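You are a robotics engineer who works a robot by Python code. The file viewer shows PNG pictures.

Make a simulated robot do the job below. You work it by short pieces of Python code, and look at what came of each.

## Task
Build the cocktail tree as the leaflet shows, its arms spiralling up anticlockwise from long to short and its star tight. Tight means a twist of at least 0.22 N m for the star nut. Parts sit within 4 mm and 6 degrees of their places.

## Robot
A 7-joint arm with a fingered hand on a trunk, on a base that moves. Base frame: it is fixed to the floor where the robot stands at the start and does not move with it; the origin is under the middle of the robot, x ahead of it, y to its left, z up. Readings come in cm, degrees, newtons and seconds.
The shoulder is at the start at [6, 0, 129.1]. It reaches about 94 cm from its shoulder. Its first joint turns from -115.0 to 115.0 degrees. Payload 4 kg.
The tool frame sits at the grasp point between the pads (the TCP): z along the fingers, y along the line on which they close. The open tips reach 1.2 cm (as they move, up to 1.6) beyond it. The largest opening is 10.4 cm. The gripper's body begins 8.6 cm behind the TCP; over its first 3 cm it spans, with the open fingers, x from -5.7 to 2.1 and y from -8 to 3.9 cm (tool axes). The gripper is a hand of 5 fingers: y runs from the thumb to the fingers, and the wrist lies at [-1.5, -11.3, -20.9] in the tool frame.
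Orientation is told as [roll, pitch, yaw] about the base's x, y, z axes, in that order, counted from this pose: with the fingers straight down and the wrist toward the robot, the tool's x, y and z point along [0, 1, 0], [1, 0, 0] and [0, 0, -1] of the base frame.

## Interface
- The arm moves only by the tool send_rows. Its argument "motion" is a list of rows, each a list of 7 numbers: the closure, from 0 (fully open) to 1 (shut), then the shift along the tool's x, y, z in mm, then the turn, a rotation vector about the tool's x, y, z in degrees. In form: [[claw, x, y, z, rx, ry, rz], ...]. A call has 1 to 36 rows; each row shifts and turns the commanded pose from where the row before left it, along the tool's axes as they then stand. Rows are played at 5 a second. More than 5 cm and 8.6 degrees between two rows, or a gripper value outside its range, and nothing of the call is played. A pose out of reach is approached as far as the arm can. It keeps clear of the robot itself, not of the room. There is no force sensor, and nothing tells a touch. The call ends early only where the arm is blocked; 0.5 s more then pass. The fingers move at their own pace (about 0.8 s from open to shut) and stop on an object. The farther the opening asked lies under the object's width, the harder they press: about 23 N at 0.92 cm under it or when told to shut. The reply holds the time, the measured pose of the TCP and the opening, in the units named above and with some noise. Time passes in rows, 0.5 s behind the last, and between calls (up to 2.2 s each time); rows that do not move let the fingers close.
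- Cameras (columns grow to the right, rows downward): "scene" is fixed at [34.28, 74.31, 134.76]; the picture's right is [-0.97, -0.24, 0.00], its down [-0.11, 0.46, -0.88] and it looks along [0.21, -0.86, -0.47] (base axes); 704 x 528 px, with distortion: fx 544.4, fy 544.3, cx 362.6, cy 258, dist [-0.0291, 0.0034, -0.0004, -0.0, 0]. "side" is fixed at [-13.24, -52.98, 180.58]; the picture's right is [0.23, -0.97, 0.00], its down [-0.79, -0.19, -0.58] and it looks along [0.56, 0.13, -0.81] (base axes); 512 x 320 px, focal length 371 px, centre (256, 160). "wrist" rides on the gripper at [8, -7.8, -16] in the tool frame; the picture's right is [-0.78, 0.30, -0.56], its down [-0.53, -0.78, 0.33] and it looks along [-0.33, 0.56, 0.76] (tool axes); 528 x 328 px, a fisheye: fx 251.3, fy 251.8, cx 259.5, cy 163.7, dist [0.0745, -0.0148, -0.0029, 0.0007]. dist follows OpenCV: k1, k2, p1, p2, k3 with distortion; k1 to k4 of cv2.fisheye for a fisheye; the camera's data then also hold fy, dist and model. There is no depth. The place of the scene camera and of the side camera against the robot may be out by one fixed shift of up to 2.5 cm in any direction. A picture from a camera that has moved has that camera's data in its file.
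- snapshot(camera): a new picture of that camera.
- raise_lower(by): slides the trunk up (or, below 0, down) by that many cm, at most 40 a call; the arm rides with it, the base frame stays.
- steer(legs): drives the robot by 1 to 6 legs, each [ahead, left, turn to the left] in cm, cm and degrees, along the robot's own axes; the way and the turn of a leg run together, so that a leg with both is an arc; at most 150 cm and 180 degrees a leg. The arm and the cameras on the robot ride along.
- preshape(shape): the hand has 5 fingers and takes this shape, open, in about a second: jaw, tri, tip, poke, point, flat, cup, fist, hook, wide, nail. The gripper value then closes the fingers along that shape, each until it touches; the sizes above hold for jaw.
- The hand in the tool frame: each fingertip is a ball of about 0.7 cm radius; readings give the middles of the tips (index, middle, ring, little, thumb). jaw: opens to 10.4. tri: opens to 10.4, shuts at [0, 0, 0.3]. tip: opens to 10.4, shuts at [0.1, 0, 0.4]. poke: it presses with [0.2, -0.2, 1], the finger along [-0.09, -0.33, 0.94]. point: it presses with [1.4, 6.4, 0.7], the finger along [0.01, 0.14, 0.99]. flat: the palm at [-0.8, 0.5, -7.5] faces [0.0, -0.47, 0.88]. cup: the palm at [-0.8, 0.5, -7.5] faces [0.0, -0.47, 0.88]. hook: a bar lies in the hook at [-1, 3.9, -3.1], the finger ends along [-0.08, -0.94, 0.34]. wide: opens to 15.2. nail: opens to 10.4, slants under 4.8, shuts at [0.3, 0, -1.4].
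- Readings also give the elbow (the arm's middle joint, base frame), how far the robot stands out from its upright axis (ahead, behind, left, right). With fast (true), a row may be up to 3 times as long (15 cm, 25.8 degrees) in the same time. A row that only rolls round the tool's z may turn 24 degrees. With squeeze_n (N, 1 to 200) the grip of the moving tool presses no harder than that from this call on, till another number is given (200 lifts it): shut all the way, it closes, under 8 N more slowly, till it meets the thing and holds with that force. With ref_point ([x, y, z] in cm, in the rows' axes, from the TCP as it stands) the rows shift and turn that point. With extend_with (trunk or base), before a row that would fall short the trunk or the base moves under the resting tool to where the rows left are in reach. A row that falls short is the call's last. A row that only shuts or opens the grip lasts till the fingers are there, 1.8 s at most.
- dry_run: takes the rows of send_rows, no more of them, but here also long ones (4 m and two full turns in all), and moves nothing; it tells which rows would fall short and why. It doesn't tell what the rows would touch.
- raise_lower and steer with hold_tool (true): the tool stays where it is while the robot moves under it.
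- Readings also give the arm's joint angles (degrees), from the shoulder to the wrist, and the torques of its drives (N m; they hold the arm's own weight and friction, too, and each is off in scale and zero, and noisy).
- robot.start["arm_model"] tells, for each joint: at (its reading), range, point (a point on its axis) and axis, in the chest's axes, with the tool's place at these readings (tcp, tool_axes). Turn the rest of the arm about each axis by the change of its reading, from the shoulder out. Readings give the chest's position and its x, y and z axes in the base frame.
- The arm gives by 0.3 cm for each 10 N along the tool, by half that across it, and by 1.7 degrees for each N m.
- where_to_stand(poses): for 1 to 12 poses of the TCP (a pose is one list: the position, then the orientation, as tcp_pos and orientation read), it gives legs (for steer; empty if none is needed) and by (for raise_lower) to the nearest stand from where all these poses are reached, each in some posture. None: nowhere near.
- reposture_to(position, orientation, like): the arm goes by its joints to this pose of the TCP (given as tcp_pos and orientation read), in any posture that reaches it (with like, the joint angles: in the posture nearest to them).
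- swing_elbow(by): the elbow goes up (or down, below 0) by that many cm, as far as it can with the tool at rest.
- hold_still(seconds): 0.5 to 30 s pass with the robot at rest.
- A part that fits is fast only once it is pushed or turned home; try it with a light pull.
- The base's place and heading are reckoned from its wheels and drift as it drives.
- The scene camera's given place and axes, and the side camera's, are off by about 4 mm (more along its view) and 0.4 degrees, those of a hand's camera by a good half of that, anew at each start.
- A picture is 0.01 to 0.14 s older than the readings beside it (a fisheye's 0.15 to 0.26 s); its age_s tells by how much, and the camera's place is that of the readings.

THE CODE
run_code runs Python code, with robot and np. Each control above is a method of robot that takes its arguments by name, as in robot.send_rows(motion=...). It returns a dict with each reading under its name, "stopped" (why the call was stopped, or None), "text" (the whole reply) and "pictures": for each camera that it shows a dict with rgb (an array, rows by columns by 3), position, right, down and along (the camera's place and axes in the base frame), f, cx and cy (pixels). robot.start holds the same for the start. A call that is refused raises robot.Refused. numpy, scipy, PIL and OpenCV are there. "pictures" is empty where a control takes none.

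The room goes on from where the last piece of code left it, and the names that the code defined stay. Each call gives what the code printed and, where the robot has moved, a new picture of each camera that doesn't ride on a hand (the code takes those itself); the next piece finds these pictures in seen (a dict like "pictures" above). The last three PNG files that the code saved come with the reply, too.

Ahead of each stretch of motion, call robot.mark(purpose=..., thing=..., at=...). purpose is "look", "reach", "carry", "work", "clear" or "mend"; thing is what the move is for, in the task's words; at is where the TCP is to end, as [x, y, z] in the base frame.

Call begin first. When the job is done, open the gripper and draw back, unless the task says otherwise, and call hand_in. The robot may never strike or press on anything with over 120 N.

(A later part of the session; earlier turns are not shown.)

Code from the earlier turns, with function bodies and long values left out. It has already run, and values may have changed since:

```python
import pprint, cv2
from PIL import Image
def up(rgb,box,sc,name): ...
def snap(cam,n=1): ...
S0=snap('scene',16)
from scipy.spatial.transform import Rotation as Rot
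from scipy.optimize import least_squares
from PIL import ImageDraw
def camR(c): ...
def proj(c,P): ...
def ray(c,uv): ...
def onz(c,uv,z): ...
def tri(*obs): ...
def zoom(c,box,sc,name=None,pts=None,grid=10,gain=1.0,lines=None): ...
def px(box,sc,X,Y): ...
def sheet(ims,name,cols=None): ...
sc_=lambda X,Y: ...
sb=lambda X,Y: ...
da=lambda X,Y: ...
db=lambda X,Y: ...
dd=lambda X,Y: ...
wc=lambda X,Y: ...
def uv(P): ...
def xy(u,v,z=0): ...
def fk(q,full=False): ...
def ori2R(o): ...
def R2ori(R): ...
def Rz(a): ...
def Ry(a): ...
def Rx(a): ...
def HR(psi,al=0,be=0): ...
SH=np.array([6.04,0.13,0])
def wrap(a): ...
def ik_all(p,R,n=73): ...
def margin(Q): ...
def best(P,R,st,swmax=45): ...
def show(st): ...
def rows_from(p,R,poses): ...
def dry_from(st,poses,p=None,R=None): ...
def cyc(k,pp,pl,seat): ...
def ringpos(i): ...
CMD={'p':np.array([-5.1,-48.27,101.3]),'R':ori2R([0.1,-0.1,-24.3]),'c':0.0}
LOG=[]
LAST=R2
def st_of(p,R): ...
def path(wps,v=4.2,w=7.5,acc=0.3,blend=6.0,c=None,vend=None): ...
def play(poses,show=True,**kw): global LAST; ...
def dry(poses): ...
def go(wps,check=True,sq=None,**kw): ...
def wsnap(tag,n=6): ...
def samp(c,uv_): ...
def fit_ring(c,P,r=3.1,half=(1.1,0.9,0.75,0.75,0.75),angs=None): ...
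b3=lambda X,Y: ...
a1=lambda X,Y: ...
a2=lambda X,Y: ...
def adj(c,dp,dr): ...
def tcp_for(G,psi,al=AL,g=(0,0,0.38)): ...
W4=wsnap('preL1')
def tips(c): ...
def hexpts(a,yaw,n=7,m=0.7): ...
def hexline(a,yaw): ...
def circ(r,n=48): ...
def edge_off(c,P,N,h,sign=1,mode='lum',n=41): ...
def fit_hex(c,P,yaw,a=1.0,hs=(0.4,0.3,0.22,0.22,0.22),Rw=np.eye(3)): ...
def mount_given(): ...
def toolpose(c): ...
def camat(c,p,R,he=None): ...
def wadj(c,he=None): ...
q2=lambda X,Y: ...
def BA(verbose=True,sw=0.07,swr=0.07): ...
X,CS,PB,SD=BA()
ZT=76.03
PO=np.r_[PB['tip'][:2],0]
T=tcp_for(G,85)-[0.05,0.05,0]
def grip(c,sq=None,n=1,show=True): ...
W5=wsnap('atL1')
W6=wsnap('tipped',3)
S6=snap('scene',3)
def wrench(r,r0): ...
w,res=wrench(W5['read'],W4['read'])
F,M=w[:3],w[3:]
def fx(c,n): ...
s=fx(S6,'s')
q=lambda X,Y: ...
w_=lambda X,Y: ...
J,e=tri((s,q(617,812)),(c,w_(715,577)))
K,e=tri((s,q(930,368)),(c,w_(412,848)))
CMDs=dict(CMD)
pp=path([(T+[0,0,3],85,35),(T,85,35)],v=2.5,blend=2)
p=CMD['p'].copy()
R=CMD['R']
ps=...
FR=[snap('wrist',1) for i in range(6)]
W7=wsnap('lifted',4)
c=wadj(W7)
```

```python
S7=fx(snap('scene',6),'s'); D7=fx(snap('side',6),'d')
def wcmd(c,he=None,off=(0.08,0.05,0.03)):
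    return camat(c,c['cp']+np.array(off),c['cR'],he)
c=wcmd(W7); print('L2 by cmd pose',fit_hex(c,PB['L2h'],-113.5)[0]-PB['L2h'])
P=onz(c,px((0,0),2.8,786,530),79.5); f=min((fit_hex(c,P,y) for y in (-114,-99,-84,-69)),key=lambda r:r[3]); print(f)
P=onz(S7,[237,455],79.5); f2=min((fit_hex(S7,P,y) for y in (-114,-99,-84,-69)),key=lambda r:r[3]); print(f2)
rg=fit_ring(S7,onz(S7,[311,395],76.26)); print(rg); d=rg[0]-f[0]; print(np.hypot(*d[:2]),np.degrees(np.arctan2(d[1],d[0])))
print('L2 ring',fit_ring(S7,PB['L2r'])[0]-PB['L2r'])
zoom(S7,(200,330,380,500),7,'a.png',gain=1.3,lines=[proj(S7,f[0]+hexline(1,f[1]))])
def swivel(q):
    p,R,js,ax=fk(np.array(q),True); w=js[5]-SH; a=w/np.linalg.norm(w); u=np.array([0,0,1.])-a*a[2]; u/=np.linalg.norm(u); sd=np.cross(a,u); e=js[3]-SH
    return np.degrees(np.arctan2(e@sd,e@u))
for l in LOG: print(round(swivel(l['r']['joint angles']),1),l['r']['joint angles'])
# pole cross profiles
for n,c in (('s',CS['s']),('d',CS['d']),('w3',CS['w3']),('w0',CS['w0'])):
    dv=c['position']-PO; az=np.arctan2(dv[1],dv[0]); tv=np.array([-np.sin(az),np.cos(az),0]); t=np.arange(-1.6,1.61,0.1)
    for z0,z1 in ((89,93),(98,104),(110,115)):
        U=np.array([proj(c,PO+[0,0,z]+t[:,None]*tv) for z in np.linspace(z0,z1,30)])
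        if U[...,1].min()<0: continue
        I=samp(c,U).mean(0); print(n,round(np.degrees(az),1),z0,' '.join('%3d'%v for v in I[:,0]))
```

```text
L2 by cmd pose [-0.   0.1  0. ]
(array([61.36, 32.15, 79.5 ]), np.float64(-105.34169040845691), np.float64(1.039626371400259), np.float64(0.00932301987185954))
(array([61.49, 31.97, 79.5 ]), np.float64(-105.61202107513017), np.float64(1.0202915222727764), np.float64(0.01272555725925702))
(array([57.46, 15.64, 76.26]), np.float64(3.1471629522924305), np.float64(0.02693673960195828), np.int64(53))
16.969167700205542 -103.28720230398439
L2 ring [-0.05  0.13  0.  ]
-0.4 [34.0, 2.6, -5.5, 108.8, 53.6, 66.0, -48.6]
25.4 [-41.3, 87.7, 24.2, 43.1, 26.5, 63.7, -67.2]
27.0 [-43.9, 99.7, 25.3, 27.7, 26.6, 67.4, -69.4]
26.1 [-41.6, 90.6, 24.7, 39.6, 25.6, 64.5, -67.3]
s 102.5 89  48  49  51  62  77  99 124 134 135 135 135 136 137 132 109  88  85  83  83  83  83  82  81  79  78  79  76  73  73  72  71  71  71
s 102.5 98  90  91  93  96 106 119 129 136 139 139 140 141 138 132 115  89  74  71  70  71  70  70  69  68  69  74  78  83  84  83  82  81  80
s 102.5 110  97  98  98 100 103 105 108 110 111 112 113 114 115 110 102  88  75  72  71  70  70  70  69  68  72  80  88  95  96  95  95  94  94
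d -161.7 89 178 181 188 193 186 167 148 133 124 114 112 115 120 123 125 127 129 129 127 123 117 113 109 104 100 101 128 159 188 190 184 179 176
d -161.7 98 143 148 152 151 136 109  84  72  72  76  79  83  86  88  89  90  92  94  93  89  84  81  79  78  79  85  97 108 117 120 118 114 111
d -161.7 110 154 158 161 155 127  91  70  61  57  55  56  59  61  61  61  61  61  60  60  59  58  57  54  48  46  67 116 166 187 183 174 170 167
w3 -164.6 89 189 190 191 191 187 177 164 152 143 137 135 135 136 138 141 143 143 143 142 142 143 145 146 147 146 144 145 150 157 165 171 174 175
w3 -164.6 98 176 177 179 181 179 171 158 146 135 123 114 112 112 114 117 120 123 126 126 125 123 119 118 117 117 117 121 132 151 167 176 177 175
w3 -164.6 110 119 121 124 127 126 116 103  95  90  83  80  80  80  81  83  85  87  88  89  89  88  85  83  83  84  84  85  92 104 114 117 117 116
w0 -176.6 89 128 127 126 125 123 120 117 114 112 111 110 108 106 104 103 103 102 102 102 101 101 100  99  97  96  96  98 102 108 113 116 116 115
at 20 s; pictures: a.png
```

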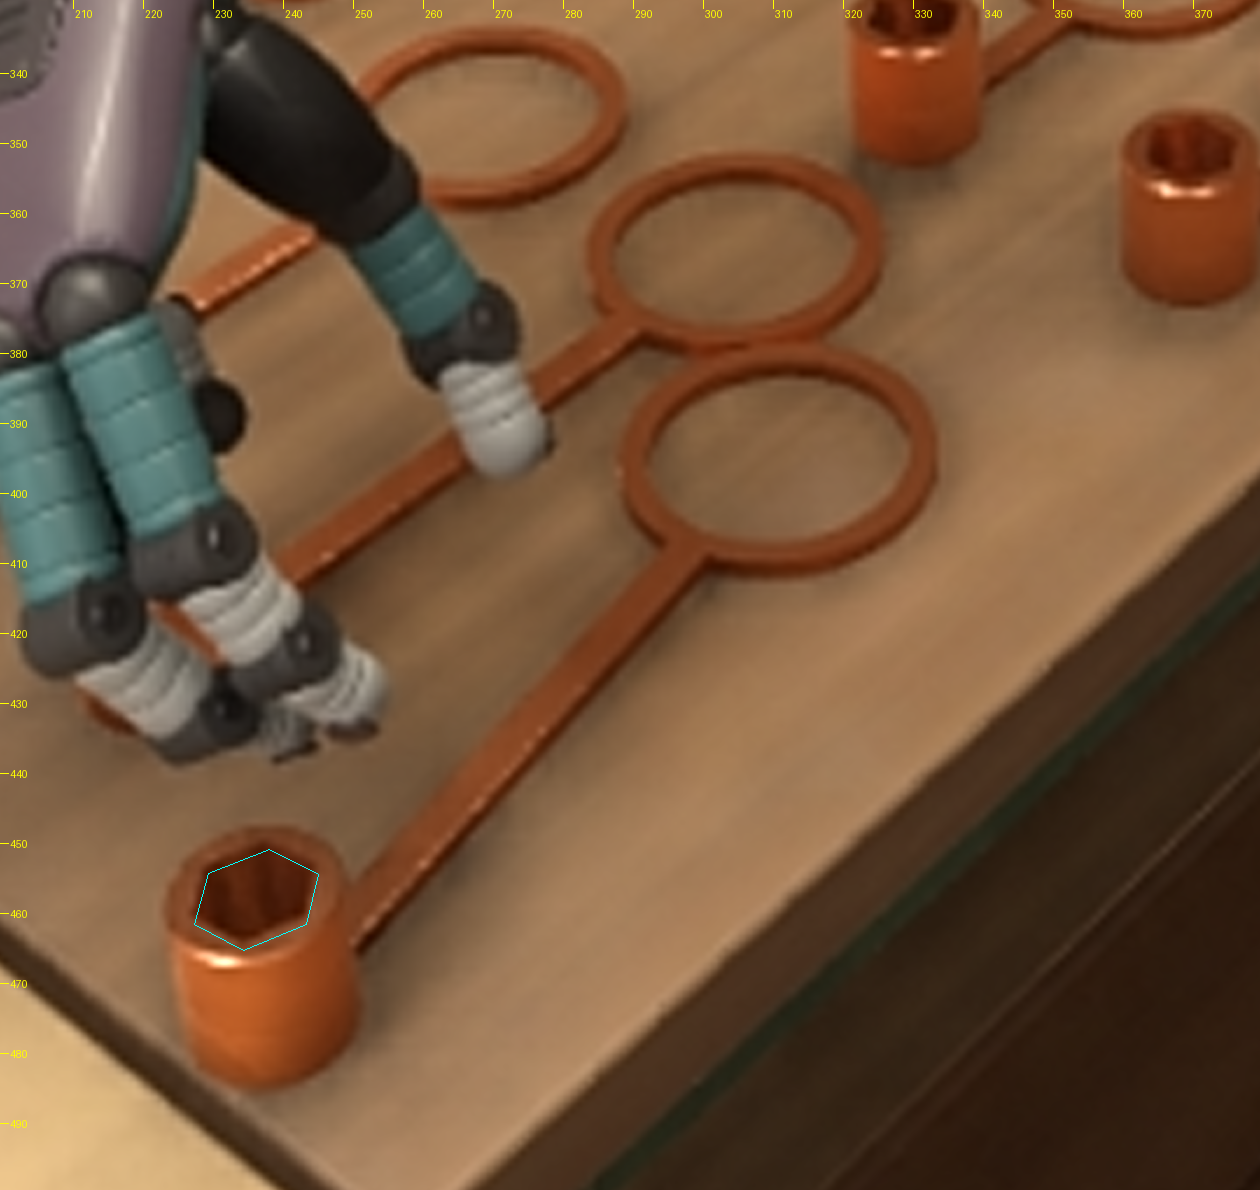

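```python
L1N=np.array([61.4,32.08,ZT+2.0]); YL1=-103.5; TH1=131.5
def dry_wp(wps,dz=0):
    ps=[(np.array(P)-[0,0,dz],HR(ps_,al),0.45) for P,ps_,al in wps]
    return robot.dry_run(motion=rows_from(CMD['p'],CMD['R'],ps))['text'].split('\n')[0][:160]
for dz in (0,-6,-10):
  for pp in (68,75,82):
    pl=pp+TH1-360-YL1; T=tcp_for(L1N,pp)
    print(dz,pp,pl,dry_wp([(T+[0,0,5],pp,35),(T,pp,35),(T+[0,0,12],pp,35),(xy(30,-8,120),pp-50,35),(PO+[0,0,125],pl,35),(PO+[0,0,110],pl,35),(PO+[0,0,100],pl,35),(PO+[0,0,88.5],pl,35)],dz))
    for z in (124,112,100,89):
        st=np.array([10.42,-10.0,121+dz]); Rb=Rz(-24.3); Q,E=ik_all(Rb.T@(PO+[0,0,z]-st),Rb.T@HR(pl,35),13)
        print('      z',z,'q5,q6 at swivel -15,0,15,30:',[tuple(Q[i,4:6].round().astype(int).tolist()) for i in (5,6,7,8)],'q2,q4',Q[6,[1,3]].round())
```

```text
0 68 -57.0 every row is in reach
      z 124 q5,q6 at swivel -15,0,15,30: [(62, 28), (33, 18), (-17, 16), (-54, 24)] q2,q4 [  6. 122.]
      z 112 q5,q6 at swivel -15,0,15,30: [(117, 25), (133, 14), (-163, 9), (-123, 18)] q2,q4 [ 10. 131.]
      z 100 q5,q6 at swivel -15,0,15,30: [(153, 41), (163, 35), (177, 33), (-168, 34)] q2,q4 [ 33. 132.]
      z 89 q5,q6 at swivel -15,0,15,30: [(164, 55), (167, 51), (171, 49), (177, 47)] q2,q4 [ 57. 126.]
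0 75 -50.0 every row is in reach
      z 124 q5,q6 at swivel -15,0,15,30: [(68, 35), (48, 24), (10, 18), (-35, 21)] q2,q4 [  4. 120.]
      z 112 q5,q6 at swivel -15,0,15,30: [(108, 32), (111, 19), (139, 8), (-126, 10)] q2,q4 [ 11. 130.]
      z 100 q5,q6 at swivel -15,0,15,30: [(141, 43), (148, 35), (162, 29), (-180, 27)] q2,q4 [ 34. 130.]
      z 89 q5,q6 at swivel -15,0,15,30: [(154, 55), (156, 49), (161, 45), (168, 41)] q2,q4 [ 57. 124.]
0 82 -43.0 would fall short: row 2 (row 2: the arm would meet the robot's body; short by 1.7 cm and 0.0 degrees; another posture of the arm reaches the last pose; with ext
      z 124 q5,q6 at swivel -15,0,15,30: [(70, 43), (54, 31), (27, 23), (-13, 21)] q2,q4 [  2. 118.]
      z 112 q5,q6 at swivel -15,0,15,30: [(101, 38), (98, 25), (97, 12), (-117, 2)] q2,q4 [ 13. 127.]
      z 100 q5,q6 at swivel -15,0,15,30: [(130, 46), (134, 36), (144, 27), (165, 21)] q2,q4 [ 35. 128.]
      z 89 q5,q6 at swivel -15,0,15,30: [(144, 55), (145, 48), (149, 40), (157, 34)] q2,q4 [ 57. 122.]
-6 68 -57.0 every row is in reach
      z 124 q5,q6 at swivel -15,0,15,30: [(47, 35), (21, 28), (-11, 27), (-40, 32)] q2,q4 [ 10. 115.]
      z 112 q5,q6 at swivel -15,0,15,30: [(87, 24), (72, 10), (-48, 5), (-82, 18)] q2,q4 [  1. 128.]
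      z 100 q5,q6 at swivel -15,0,15,30: [(139, 32), (155, 24), (-178, 21), (-152, 25)] q2,q4 [ 21. 133.]
      z 89 q5,q6 at swivel -15,0,15,30: [(159, 48), (166, 44), (174, 41), (-177, 41)] q2,q4 [ 44. 130.]
-6 75 -50.0 every row is in reach
      z 124 q5,q6 at swivel -15,0,15,30: [(55, 41), (34, 33), (6, 28), (-25, 30)] q2,q4 [  8. 113.]
      z 112 q5,q6 at swivel -15,0,15,30: [(86, 32), (74, 18), (32, 7), (-61, 12)] q2,q4 [  2. 126.]
      z 100 q5,q6 at swivel -15,0,15,30: [(128, 36), (136, 26), (158, 19), (-165, 18)] q2,q4 [ 22. 131.]
      z 89 q5,q6 at swivel -15,0,15,30: [(148, 49), (153, 42), (162, 37), (174, 34)] q2,q4 [ 44. 128.]
-6 82 -43.0 every row is in reach
      z 124 q5,q6 at swivel -15,0,15,30: [(59, 48), (43, 38), (19, 32), (-10, 31)] q2,q4 [  5. 111.]
      z 112 q5,q6 at swivel -15,0,15,30: [(84, 39), (73, 26), (48, 14), (-19, 11)] q2,q4 [  5. 124.]
      z 100 q5,q6 at swivel -15,0,15,30: [(117, 41), (120, 29), (132, 18), (173, 11)] q2,q4 [ 23. 129.]
      z 89 q5,q6 at swivel -15,0,15,30: [(138, 50), (141, 42), (148, 34), (161, 28)] q2,q4 [ 45. 126.]
-10 68 -57.0 every row is in reach
      z 124 q5,q6 at swivel -15,0,15,30: [(40, 41), (18, 35), (-9, 34), (-34, 38)] q2,q4 [ 11. 109.]
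      z 112 q5,q6 at swivel -15,0,15,30: [(69, 26), (41, 15), (-22, 12), (-62, 22)] q2,q4 [  4. 124.]
      z 100 q5,q6 at swivel -15,0,15,30: [(126, 27), (144, 17), (-171, 13), (-135, 20)] q2,q4 [ 13. 132.]
      z 89 q5,q6 at swivel -15,0,15,30: [(154, 42), (164, 37), (176, 35), (-170, 35)] q2,q4 [ 36. 132.]
-10 75 -50.0 every row is in reach
      z 124 q5,q6 at swivel -15,0,15,30: [(49, 46), (29, 39), (5, 35), (-21, 37)] q2,q4 [  9. 108.]
      z 112 q5,q6 at swivel -15,0,15,30: [(73, 34), (55, 22), (14, 14), (-40, 17)] q2,q4 [  2. 122.]
      z 100 q5,q6 at swivel -15,0,15,30: [(115, 33), (122, 21), (150, 11), (-144, 12)] q2,q4 [ 15. 130.]
      z 89 q5,q6 at swivel -15,0,15,30: [(143, 45), (149, 37), (162, 31), (179, 29)] q2,q4 [ 36. 130.]
-10 82 -43.0 every row is in reach
      z 124 q5,q6 at swivel -15,0,15,30: [(54, 52), (38, 44), (16, 38), (-8, 37)] q2,q4 [  7. 106.]
      z 112 q5,q6 at swivel -15,0,15,30: [(74, 41), (60, 29), (32, 20), (-14, 18)] q2,q4 [  0. 120.]
      z 100 q5,q6 at swivel -15,0,15,30: [(107, 39), (106, 26), (112, 13), (-171, 4)] q2,q4 [ 16. 128.]
      z 89 q5,q6 at swivel -15,0,15,30: [(132, 47), (136, 37), (145, 28), (165, 22)] q2,q4 [ 37. 128.]
at 20 s; pictures: scene, side
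```

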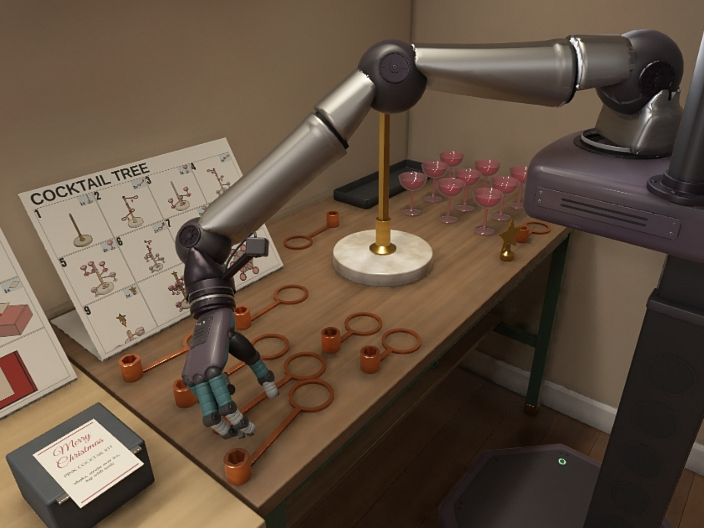

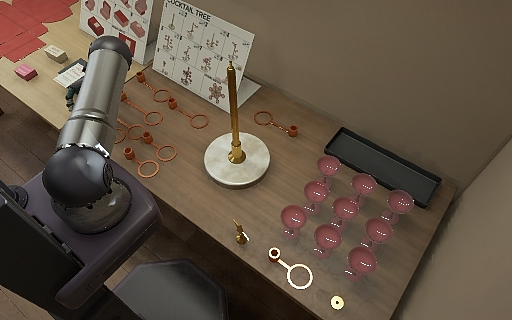

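```python
robot.mark(purpose='mend',thing='first long arm',at=[61.6,32.0,78.3])
OFF=np.array([0.08,0.05,0.03])
T=tcp_for(L1N,77)-OFF
go([(T+[0,0,4.3],77,35)],v=2.5,c=0.36)
W8=wsnap('preL1b',3); c=wcmd(W8); f=fit_hex(c,np.r_[L1N[:2],79.5],-103.5); print(f)
c2=wadj(W8); print(fit_hex(c2,np.r_[L1N[:2],79.5],-103.5), LAST['fingertips'])
zoom(c,(180,120,380,300),4,'a.png',lines=[proj(c,f[0]+hexline(f[2],f[1]))])
```

```text
t 21.1 n 5 cmd [61.53 31.98 82.61 77.   35.    0.  ] err [ 0.21  0.01 -0.15] [-0.1   0.02  0.2 ] gap 6.6 
   q [-45.7, 94.8, 25.3, 31.9, 27.6, 60.2, -60.4] tq [-1.05, -32.12, 3.18, -4.58, 1.1, 0.25, 0.02] chest z 121.16
{"joints allow a turn about the tool's z of": [110.0, -10.0]}
(array([61.47, 32.13, 79.5 ]), np.float64(-103.87906485327277), np.float64(1.0247173458422416), np.float64(0.013851783489067182))
(array([61.63, 32.12, 79.5 ]), np.float64(-103.72504093423485), np.float64(1.0204999689364362), np.float64(0.013592698508120473)) [[0.89, 3.97, 0.37], [-0.93, 4.01, 0.38], [-2.55, -0.71, -5.43], [-3.62, -0.8, -6.19], [0.04, -4.11, 0.29]]
at 21 s; pictures: scene, side, a.png
```

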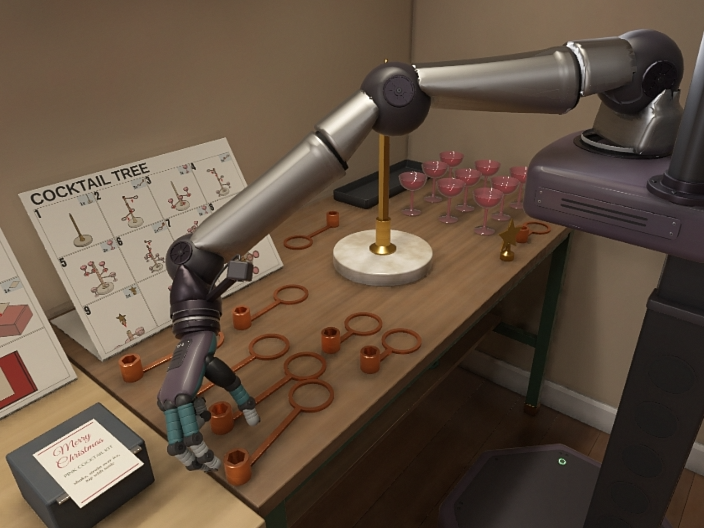

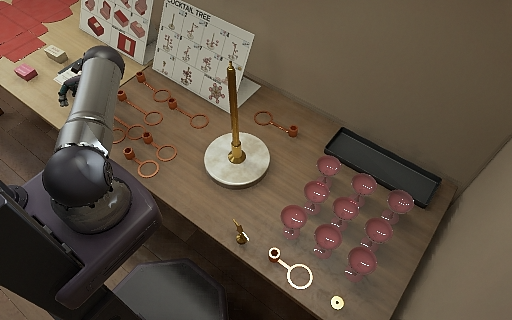

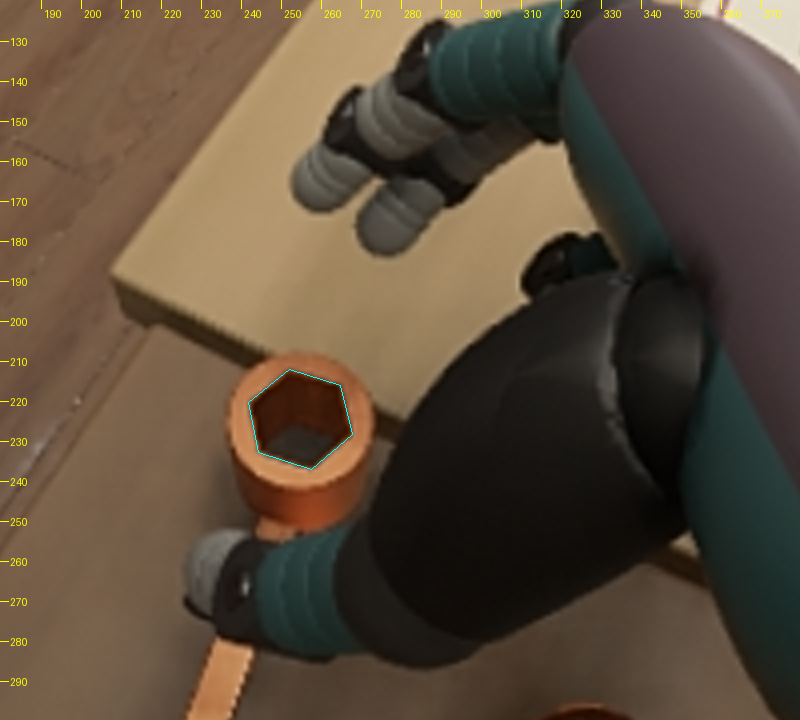

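```python
a=px((180,120),4,111,268); b=px((215,150),8,218,147); d=px((30,160),8,14,860)
P,e=tri((wcmd(W8),a),(CS['w4'],b),(CS['w3'],d)); print(P,uv(P),e)
sheet([zoom(S0,(230,480,300,528),10,gain=1.4),zoom(CS['w3'],(15,240,75,288),10,gain=1.4)],'a.png')
print(onz(CS['s'],[[263,519]],P[2]))
```

```text
[55.62 37.62 75.4 ] [ 61.13 -28.48  75.4 ] [array([0.1, 1.5]), array([ 0.7, -0.3]), array([-0.4,  0.2])]
[56.15 36.63 75.4 ]
at 21 s; pictures: a.png
```

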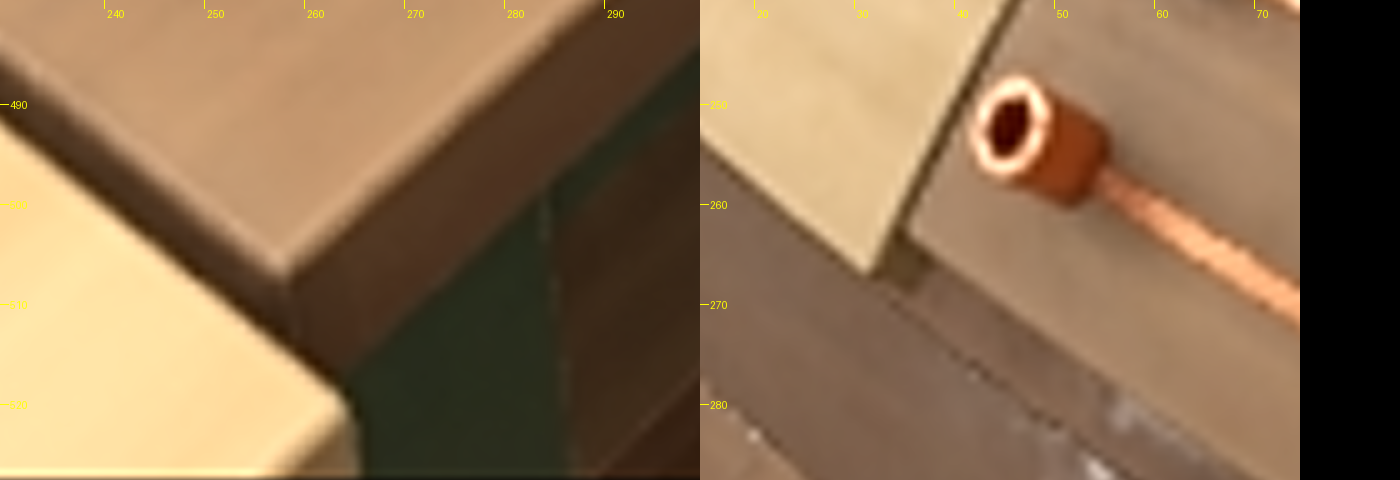

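```python
def trunk(by):
    global LAST
    r=robot.raise_lower(by=by); LAST=r; CMD['p']=CMD['p']+[0,0,by]
    e=np.array(r['tcp_pos'])-CMD['p']; er=Rot.from_matrix(ori2R(r['orientation'])@CMD['R'].T).as_rotvec(degrees=True)
    LOG.append(dict(p=CMD['p'].copy(),R=CMD['R'].copy(),e=e,er=er,r={k:v for k,v in r.items() if k!='pictures'}))
    print('t',r['time'],'trunk',by,'cmd',st_of(CMD['p'],CMD['R']),'err',e,er,'gap',r['finger_gap'],'\n   q',r['joint angles'],'tq',r['joint torques'],'chest z',r['chest position'][2],r['trunk travel left (down, up)'],r['stopped'])
    return r
trunk(-4.3)
W9=wsnap('atL1b',3); c=wcmd(W9); f=fit_hex(c,np.r_[L1N[:2],79.5],-103.5); print(f)
ok=f[3]<0.03 and np.linalg.norm(f[0][:2]-L1N[:2])<0.35
if ok:
    grip(1.0); print(LAST['fingertips'])
    W10=wsnap('gripL1',4); c=wcmd(W10); f=fit_hex(c,f[0],f[1]); print(f)
zoom(c,(180,120,380,300),4,'a.png',lines=[proj(c,f[0]+hexline(f[2],f[1]))])
```

```text
t 22.2 trunk -4.3 cmd [61.53 31.98 78.31 77.   35.    0.  ] err [ 0.13 -0.01 -0.03] [-0.14 -0.17  0.1 ] gap 6.6 
   q [-45.9, 94.5, 24.2, 32.1, 28.9, 60.1, -60.9] tq [-1.88, -31.35, 2.83, -4.05, 0.96, 0.18, 0.06] chest z 116.92 [-74.8, 24.2] None
(array([61.35, 31.86, 79.5 ]), np.float64(-103.57426976435345), np.float64(1.013300601761081), np.float64(0.011678950964288743))
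t 24.6 n 1 cmd [61.53 31.98 78.31 77.   35.    0.  ] err [ 0.27  0.12 -0.18] [-0.31 -0.03  0.  ] gap 2.19 
   q [-45.9, 94.6, 24.2, 32.1, 28.9, 60.1, -60.9] tq [-2.1, -33.65, 3.3, -4.75, 1.22, 0.28, 0.14] chest z 116.94
{"joints allow a turn about the tool's z of": [110.0, -10.0]}
[[0.8, 1.79, 0.4], [-0.79, 1.77, 0.38], [-2.49, -0.65, -6.09], [-3.61, -0.88, -6.64], [-0.02, -2.09, 0.29]]
(array([61.37, 31.91, 79.5 ]), np.float64(-102.70847683270374), np.float64(1.0295985607959792), np.float64(0.008984474230834302))
at 25 s; pictures: scene, side, a.png
```

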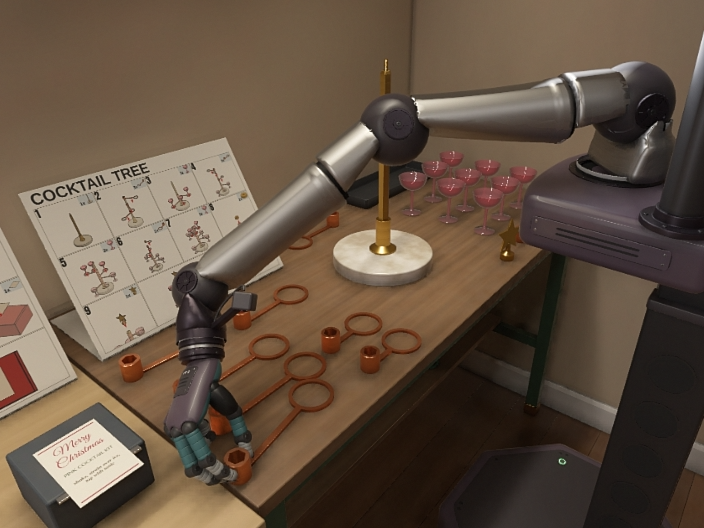

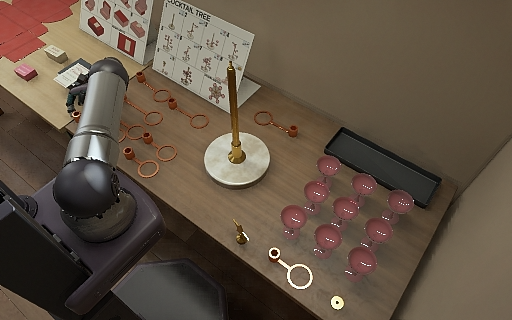

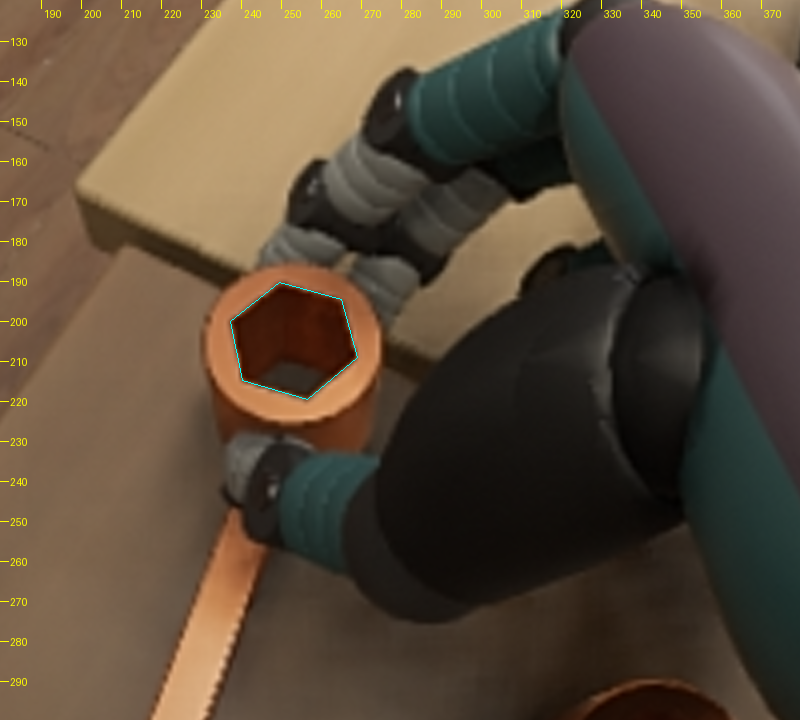

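```python
robot.mark(purpose='carry',thing='first long arm',at=[56.5,-30.0,89.0])
def dirv(a): return np.array([np.cos(np.radians(a)),np.sin(np.radians(a)),0])
HT10=(c['tR'].T@(f[0]-c['tp']),f[1]-77)  # hub top in the tool frame, yaw against psi
print(HT10)
pl=-49; Tt=tcp_for(PO+[0,0,122.6],pl)+3.0*dirv(pl-90)
p=CMD['p'].copy()
ps=path([(p+[-0.5,-1,14],75,35),(xy(30,-10,125),15,35),(Tt+[0,0,1.5]+2*dirv(170),pl+2,35),(Tt,pl,35)],blend=[9,16,2],acc=0.22); print(len(ps),dry(ps))
play(ps); print(LAST['fingertips'])
W11=wsnap('topL1',6); S11=fx(snap('scene',6),'s'); c=wcmd(W11)
zoom(c,(170,150,310,300),8,'a.png',pts=proj(c,[PO+[0,0,119.18],PO+[0,0,117]]))
zoom(S11,(290,0,470,110),7,'b.png',gain=1.4)
```

```text
(array([ 0.84, -0.17, -0.83]), np.float64(-179.70847683270375))
27 every row is in reach
t 31.0 n 27 cmd [ 54.24 -31.92 122.91 -49.    35.     0.  ] err [ 0.07 -0.02  0.1 ] [-0.08 -0.07  0.1 ] gap 1.95 
   q [21.4, -6.9, 2.3, 117.3, 46.0, 33.7, -13.3] tq [-2.35, -7.86, 0.28, -6.61, 0.98, -0.69, 0.16] chest z 116.79
{"joints allow a turn about the tool's z of": [170.0, -170.0]}
[[0.88, 1.64, 0.41], [-0.9, 1.77, 0.44], [-2.52, -0.44, -6.54], [-3.69, -0.55, -6.99], [-0.02, -2.16, 0.27]]
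at 31 s; pictures: scene, side, a.png, b.png
```

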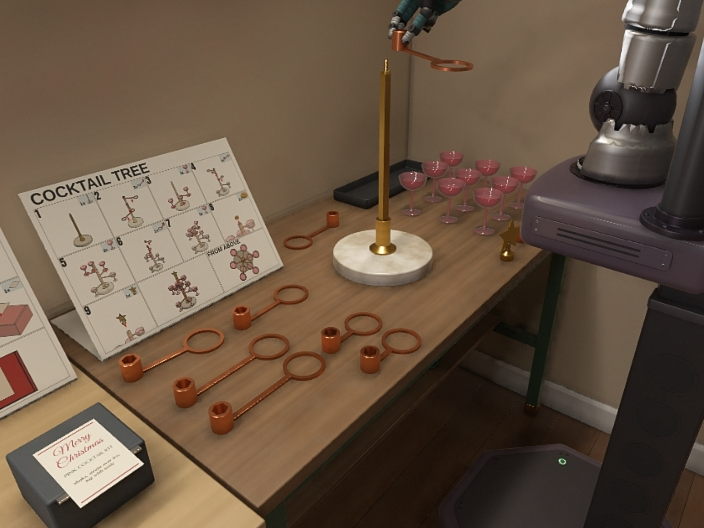

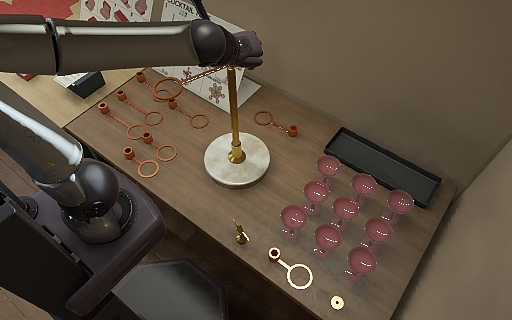

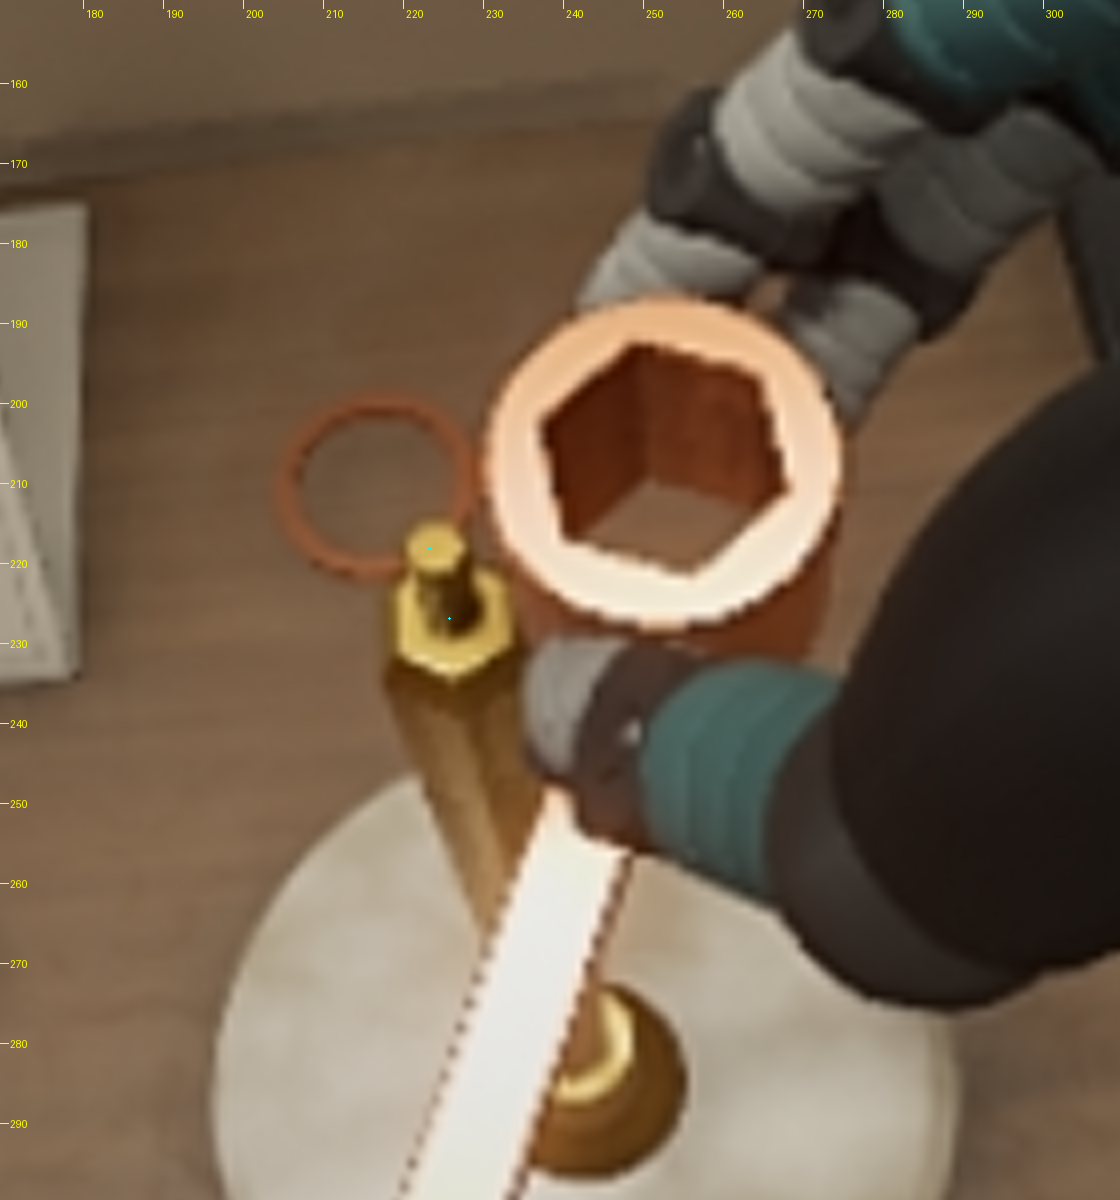

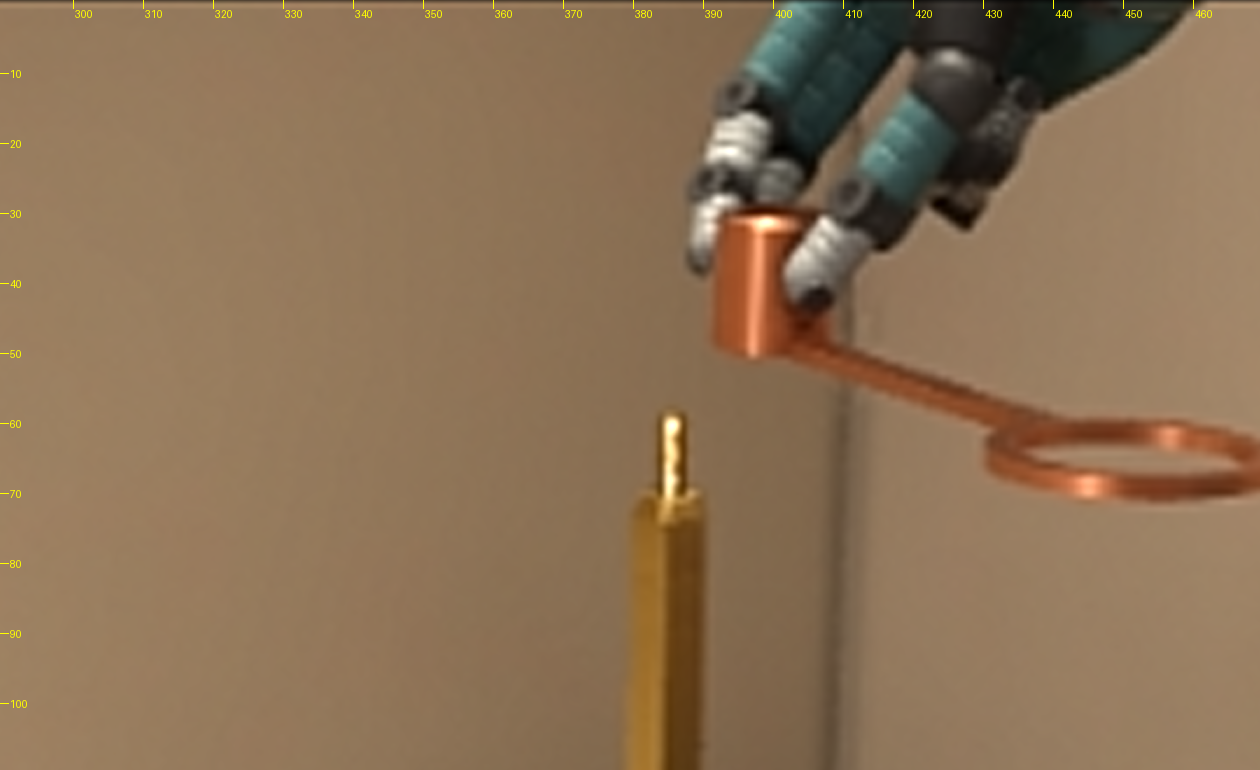

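```python
D11=fx(snap('side',6),'d')
c=wcmd(W11)
def fit_pole(c,z=117.0,a=0.65,yaw=131.5,P=None):
    P=np.r_[PO[:2],z] if P is None else P
    for h in (0.25,0.2,0.15,0.15,0.15):
        Q,N=hexpts(a,yaw,7,0.6); off,g=edge_off(c,P+Q,N,h,sign=-1)
        up_=(c['position']-P); up_[2]=0; up_/=np.linalg.norm(up_); ok=~((Q@up_<0)&(abs(np.cross(Q,up_)[:,2])<0.5))
        A=np.column_stack([N[:,0],N[:,1],np.ones(len(N)),N[:,1]*Q[:,0]-N[:,0]*Q[:,1]])
        s=least_squares(lambda x:(A@x-off)[ok],np.zeros(4),loss='cauchy',f_scale=0.02)
        P=P+np.r_[s.x[:2],0]; a+=s.x[2]; yaw+=np.degrees(s.x[3])
    return P,yaw,a,np.median(abs(s.fun))
for y in (115,125,135): fp=fit_pole(c,yaw=y); print(fp)
Ht=c['tp']+c['tR']@HT10[0]; fh=fit_hex(c,Ht,131.3); print(Ht,fh)
rs=px((290,0),7,1135,460); rd=np.array([167.5,88.5]); Rg,e=tri((S11,rs),(D11,rd)); print(Rg,e)
for i in range(2):
    a=fit_ring(D11,Rg); rd=proj(D11,a[0])[0]; Rg,e=tri((S11,rs),(D11,rd)); print(a,Rg,e)
d=Rg-(fh[0]-[0,0,3.25]); print('len',np.linalg.norm(d),'yaw',np.degrees(np.arctan2(d[1],d[0])),'droop',np.degrees(np.arcsin(d[2]/np.linalg.norm(d))))
sheet([zoom(c,(210,205,245,245),18,lines=[proj(c,fp[0]+hexline(fp[2],fp[1]))]),zoom(S11,(380,20,480,80),7,gain=1.4,lines=[proj(S11,fh[0]+circ(1.6)),proj(S11,fh[0]-[0,0,3.5]+circ(1.6)),proj(S11,Rg+circ(3.15))])],'a.png')
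zoom(D11,(140,45,260,115),10,'b.png',lines=[proj(D11,Rg+circ(3.15)),proj(D11,fh[0]-[0,0,3.5]+circ(1.6))])
```

```text
(array([ 56.62, -29.84, 117.  ]), np.float64(127.37001635697418), np.float64(0.6757902567641595), np.float64(0.014779889902377323))
(array([ 56.62, -29.84, 117.  ]), np.float64(126.99144010367424), np.float64(0.6739740818240942), np.float64(0.012429704556410423))
(array([ 56.62, -29.84, 117.  ]), np.float64(127.33063929328956), np.float64(0.6757127868577446), np.float64(0.0144508120036014))
[ 54.37 -31.6  124.1 ] (array([ 54.26, -31.5 , 124.1 ]), np.float64(132.4221430628263), np.float64(1.0320579399717473), np.float64(0.01035815796350174))
[ 43.12 -18.8  120.  ] [array([0.1, 0.1]), array([ 0. , -0.1])]
(array([ 43.17, -18.89, 120.  ]), np.float64(3.1037079745667637), np.float64(0.04126046142545997), np.int64(41)) [ 43.16 -18.9  120.  ] [array([-0., -0.]), array([-0.,  0.])]
(array([ 43.15, -18.89, 120.  ]), np.float64(3.1069065951254053), np.float64(0.04657570369307437), np.int64(42)) [ 43.15 -18.89 120.  ] [array([0., 0.]), array([ 0., -0.])]
len 16.82289108640492 yaw 131.37909919725695 droop -2.885723896723326
at 31 s; pictures: a.png, b.png
```

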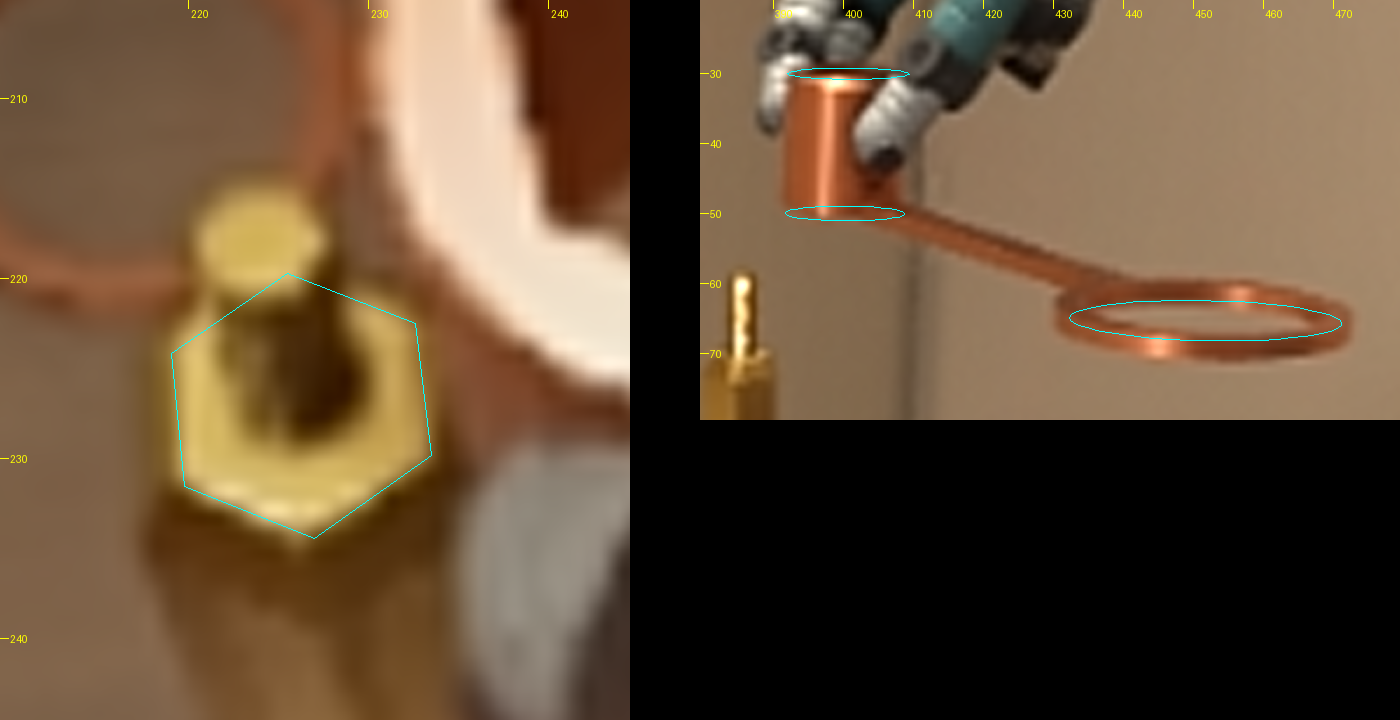

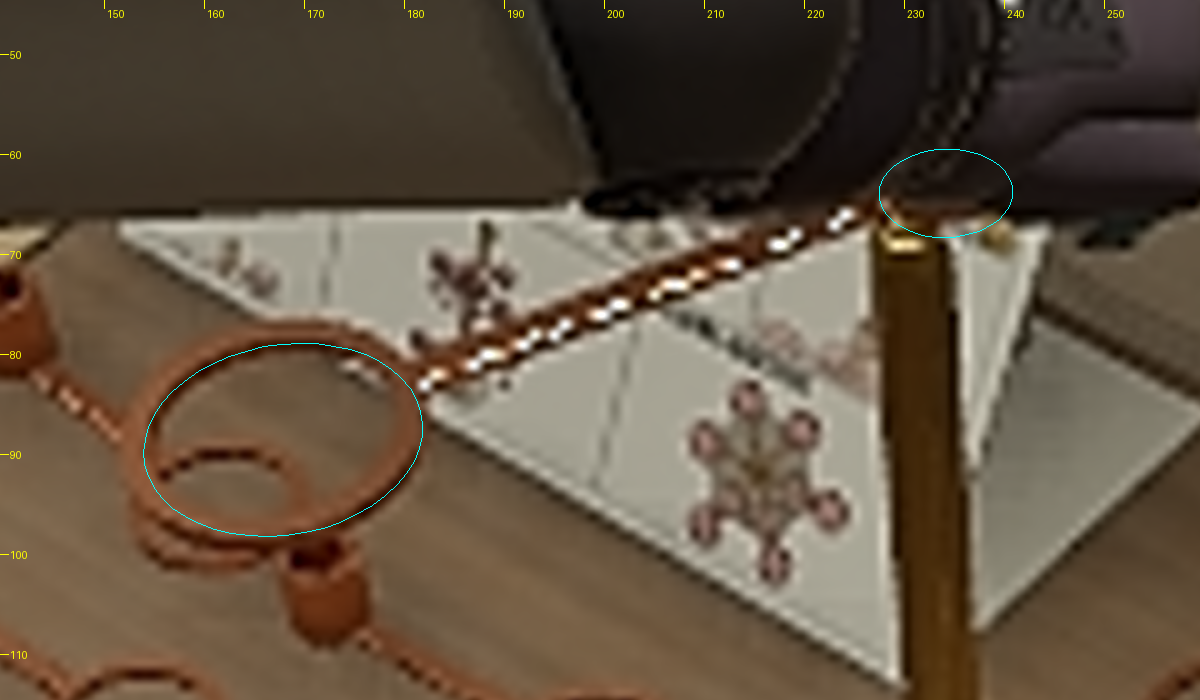

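```python
import matplotlib; matplotlib.use('Agg'); import matplotlib.pyplot as plt
fig,ax=plt.subplots(2,3,figsize=(15,8)); ax=ax.ravel()
for a_,(n,c,zs) in zip(ax,(('s',CS['s'],((89,95),(96,104),(105,115))),('s11',S11,((89,95),(96,104),(105,115))),('w11',wcmd(W11),((108,110),(110,112),(112,113.5),(113.5,115))),('w3',CS['w3'],((98,104),(105,110),(110,115))),('d',CS['d'],((89,93),(98,104),(110,115))),('w0',CS['w0'],((88.5,93),)))):
    dv=c['position']-PO; az=np.arctan2(dv[1],dv[0]); tv=np.array([-np.sin(az),np.cos(az),0]); t=np.arange(-1.6,1.61,0.02)
    for z0,z1 in zs:
        U=np.array([proj(c,PO+[0,0,z]+t[:,None]*tv) for z in np.linspace(z0,z1,60)])
        I=samp(c,U).mean(0); a_.plot(t,np.linalg.norm(np.gradient(I,axis=0),axis=1),label=str(z0))
    a_.set_title('%s az %.1f dist %.1f'%(n,np.degrees(az),np.hypot(*dv[:2]))); a_.grid(); a_.legend(); a_.set_xticks(np.arange(-1.6,1.61,.2)); a_.tick_params(labelsize=7)
plt.tight_layout(); plt.savefig('a.png',dpi=90); plt.close()
```

```text
Traceback (most recent call last):
  File "code31", line 2, in <module>
    import matplotlib; matplotlib.use('Agg'); import matplotlib.pyplot as plt
    ^^^^^^^^^^^^^^^^^
ModuleNotFoundError: No module named 'matplotlib'
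at 31 s; pictures: none, as the robot has not moved
```

```python
from scipy.signal import find_peaks
for (n,c,zs) in (('s',CS['s'],((89,95),(96,104),(105,115))),('s11',S11,((89,95),(96,104),(105,115))),('w11',wcmd(W11),((108,110),(110,112),(112,113.5),(113.5,115))),('w3',CS['w3'],((98,104),(105,110),(110,115))),('d',CS['d'],((89,93),(98,104),(110,115)))):
    dv=c['position']-PO; az=np.arctan2(dv[1],dv[0]); tv=np.array([-np.sin(az),np.cos(az),0]); t=np.arange(-1.6,1.61,0.02)
    for z0,z1 in zs:
        U=np.array([proj(c,PO+[0,0,z]+t[:,None]*tv) for z in np.linspace(z0,z1,80)])
        I=samp(c,U).mean(0); g=np.linalg.norm(np.gradient(I,axis=0),axis=1); pk,_=find_peaks(g,prominence=0.12*g.max(),distance=10); o=[]
        for j in pk:
            sl=slice(max(j-10,0),j+11); w=np.maximum(g[sl]-0.4*g[j],0); o.append((round(float((w*t[sl]).sum()/w.sum()),3),round(float(g[j]),1)))
        print(n,'az %.1f d %.1f'%(np.degrees(az),np.hypot(*dv[:2])),z0,o)
c=wcmd(W11)
# top view, rectified to the plane of the pole's top
def rect(c,P,half,sc=120,Rw=np.eye(3),gain=1.0):
    n=int(2*half*sc); g=(np.arange(n)-n/2+.5)/sc; Xg,Yg=np.meshgrid(g,-g); Q=np.stack([Xg,Yg,0*Xg],-1).reshape(-1,3)@Rw.T+P
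    U=proj(c,Q).reshape(n,n,2).astype(np.float32); im=cv2.remap(c['avg'].astype(np.float32),U[...,0],U[...,1],cv2.INTER_CUBIC)
    return Image.fromarray(np.clip(im*gain,0,255).astype(np.uint8))
ims=[]
for y in (126.3,131.3):
    im=rect(c,fp[0],2.0,170,Rz(y)); d=ImageDraw.Draw(im); d.line([(340+170*x,340-170*y_) for x,y_,_ in hexline(.68,0)],fill='cyan'); ims.append(im)
sheet(ims,'a.png')
```

```text
s az 102.5 d 107.4 89 [(-1.106, 7.0), (-0.22, 6.7), (0.875, 1.3)]
s az 102.5 d 107.4 96 [(-1.139, 4.4), (-0.144, 7.6), (0.892, 1.8)]
s az 102.5 d 107.4 105 [(-1.123, 1.3), (-0.137, 4.9), (0.92, 3.6)]
s11 az 102.5 d 107.4 89 [(-1.096, 7.2), (-0.218, 6.8), (0.867, 1.3)]
s11 az 102.5 d 107.4 96 [(-1.139, 4.5), (-0.143, 8.0), (0.893, 1.9)]
s11 az 102.5 d 107.4 105 [(-1.138, 1.4), (-0.132, 4.8), (0.92, 3.3)]
w11 az 166.3 d 9.5 108 [(-1.094, 14.9), (-0.657, 2.9), (-0.236, 7.2), (0.665, 10.2), (1.016, 7.3)]
w11 az 166.3 d 9.5 110 [(-1.086, 12.1), (-0.712, 3.0), (-0.216, 5.5), (0.751, 6.9), (1.276, 8.7)]
w11 az 166.3 d 9.5 112 [(-1.086, 4.0), (-0.676, 2.4), (-0.217, 4.6), (0.065, 2.3), (0.672, 9.3), (1.531, 7.2)]
w11 az 166.3 d 9.5 113.5 [(-1.081, 7.0), (-0.527, 2.0), (-0.162, 2.4), (0.769, 10.0)]
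w3 az -164.6 d 18.1 98 [(-0.983, 5.8), (1.178, 7.9)]
w3 az -164.6 d 18.1 105 [(-1.053, 4.6), (-0.112, 1.2), (0.434, 2.0), (1.165, 3.7)]
w3 az -164.6 d 18.1 110 [(-1.062, 5.9), (0.456, 1.0), (1.174, 5.1)]
d az -161.7 d 73.5 89 [(-1.082, 7.8), (1.054, 12.3)]
d az -161.7 d 73.5 98 [(-1.11, 10.4), (0.315, 1.8), (1.026, 5.1)]
d az -161.7 d 73.5 110 [(-1.165, 13.2), (1.001, 19.4)]
at 31 s; pictures: a.png
```

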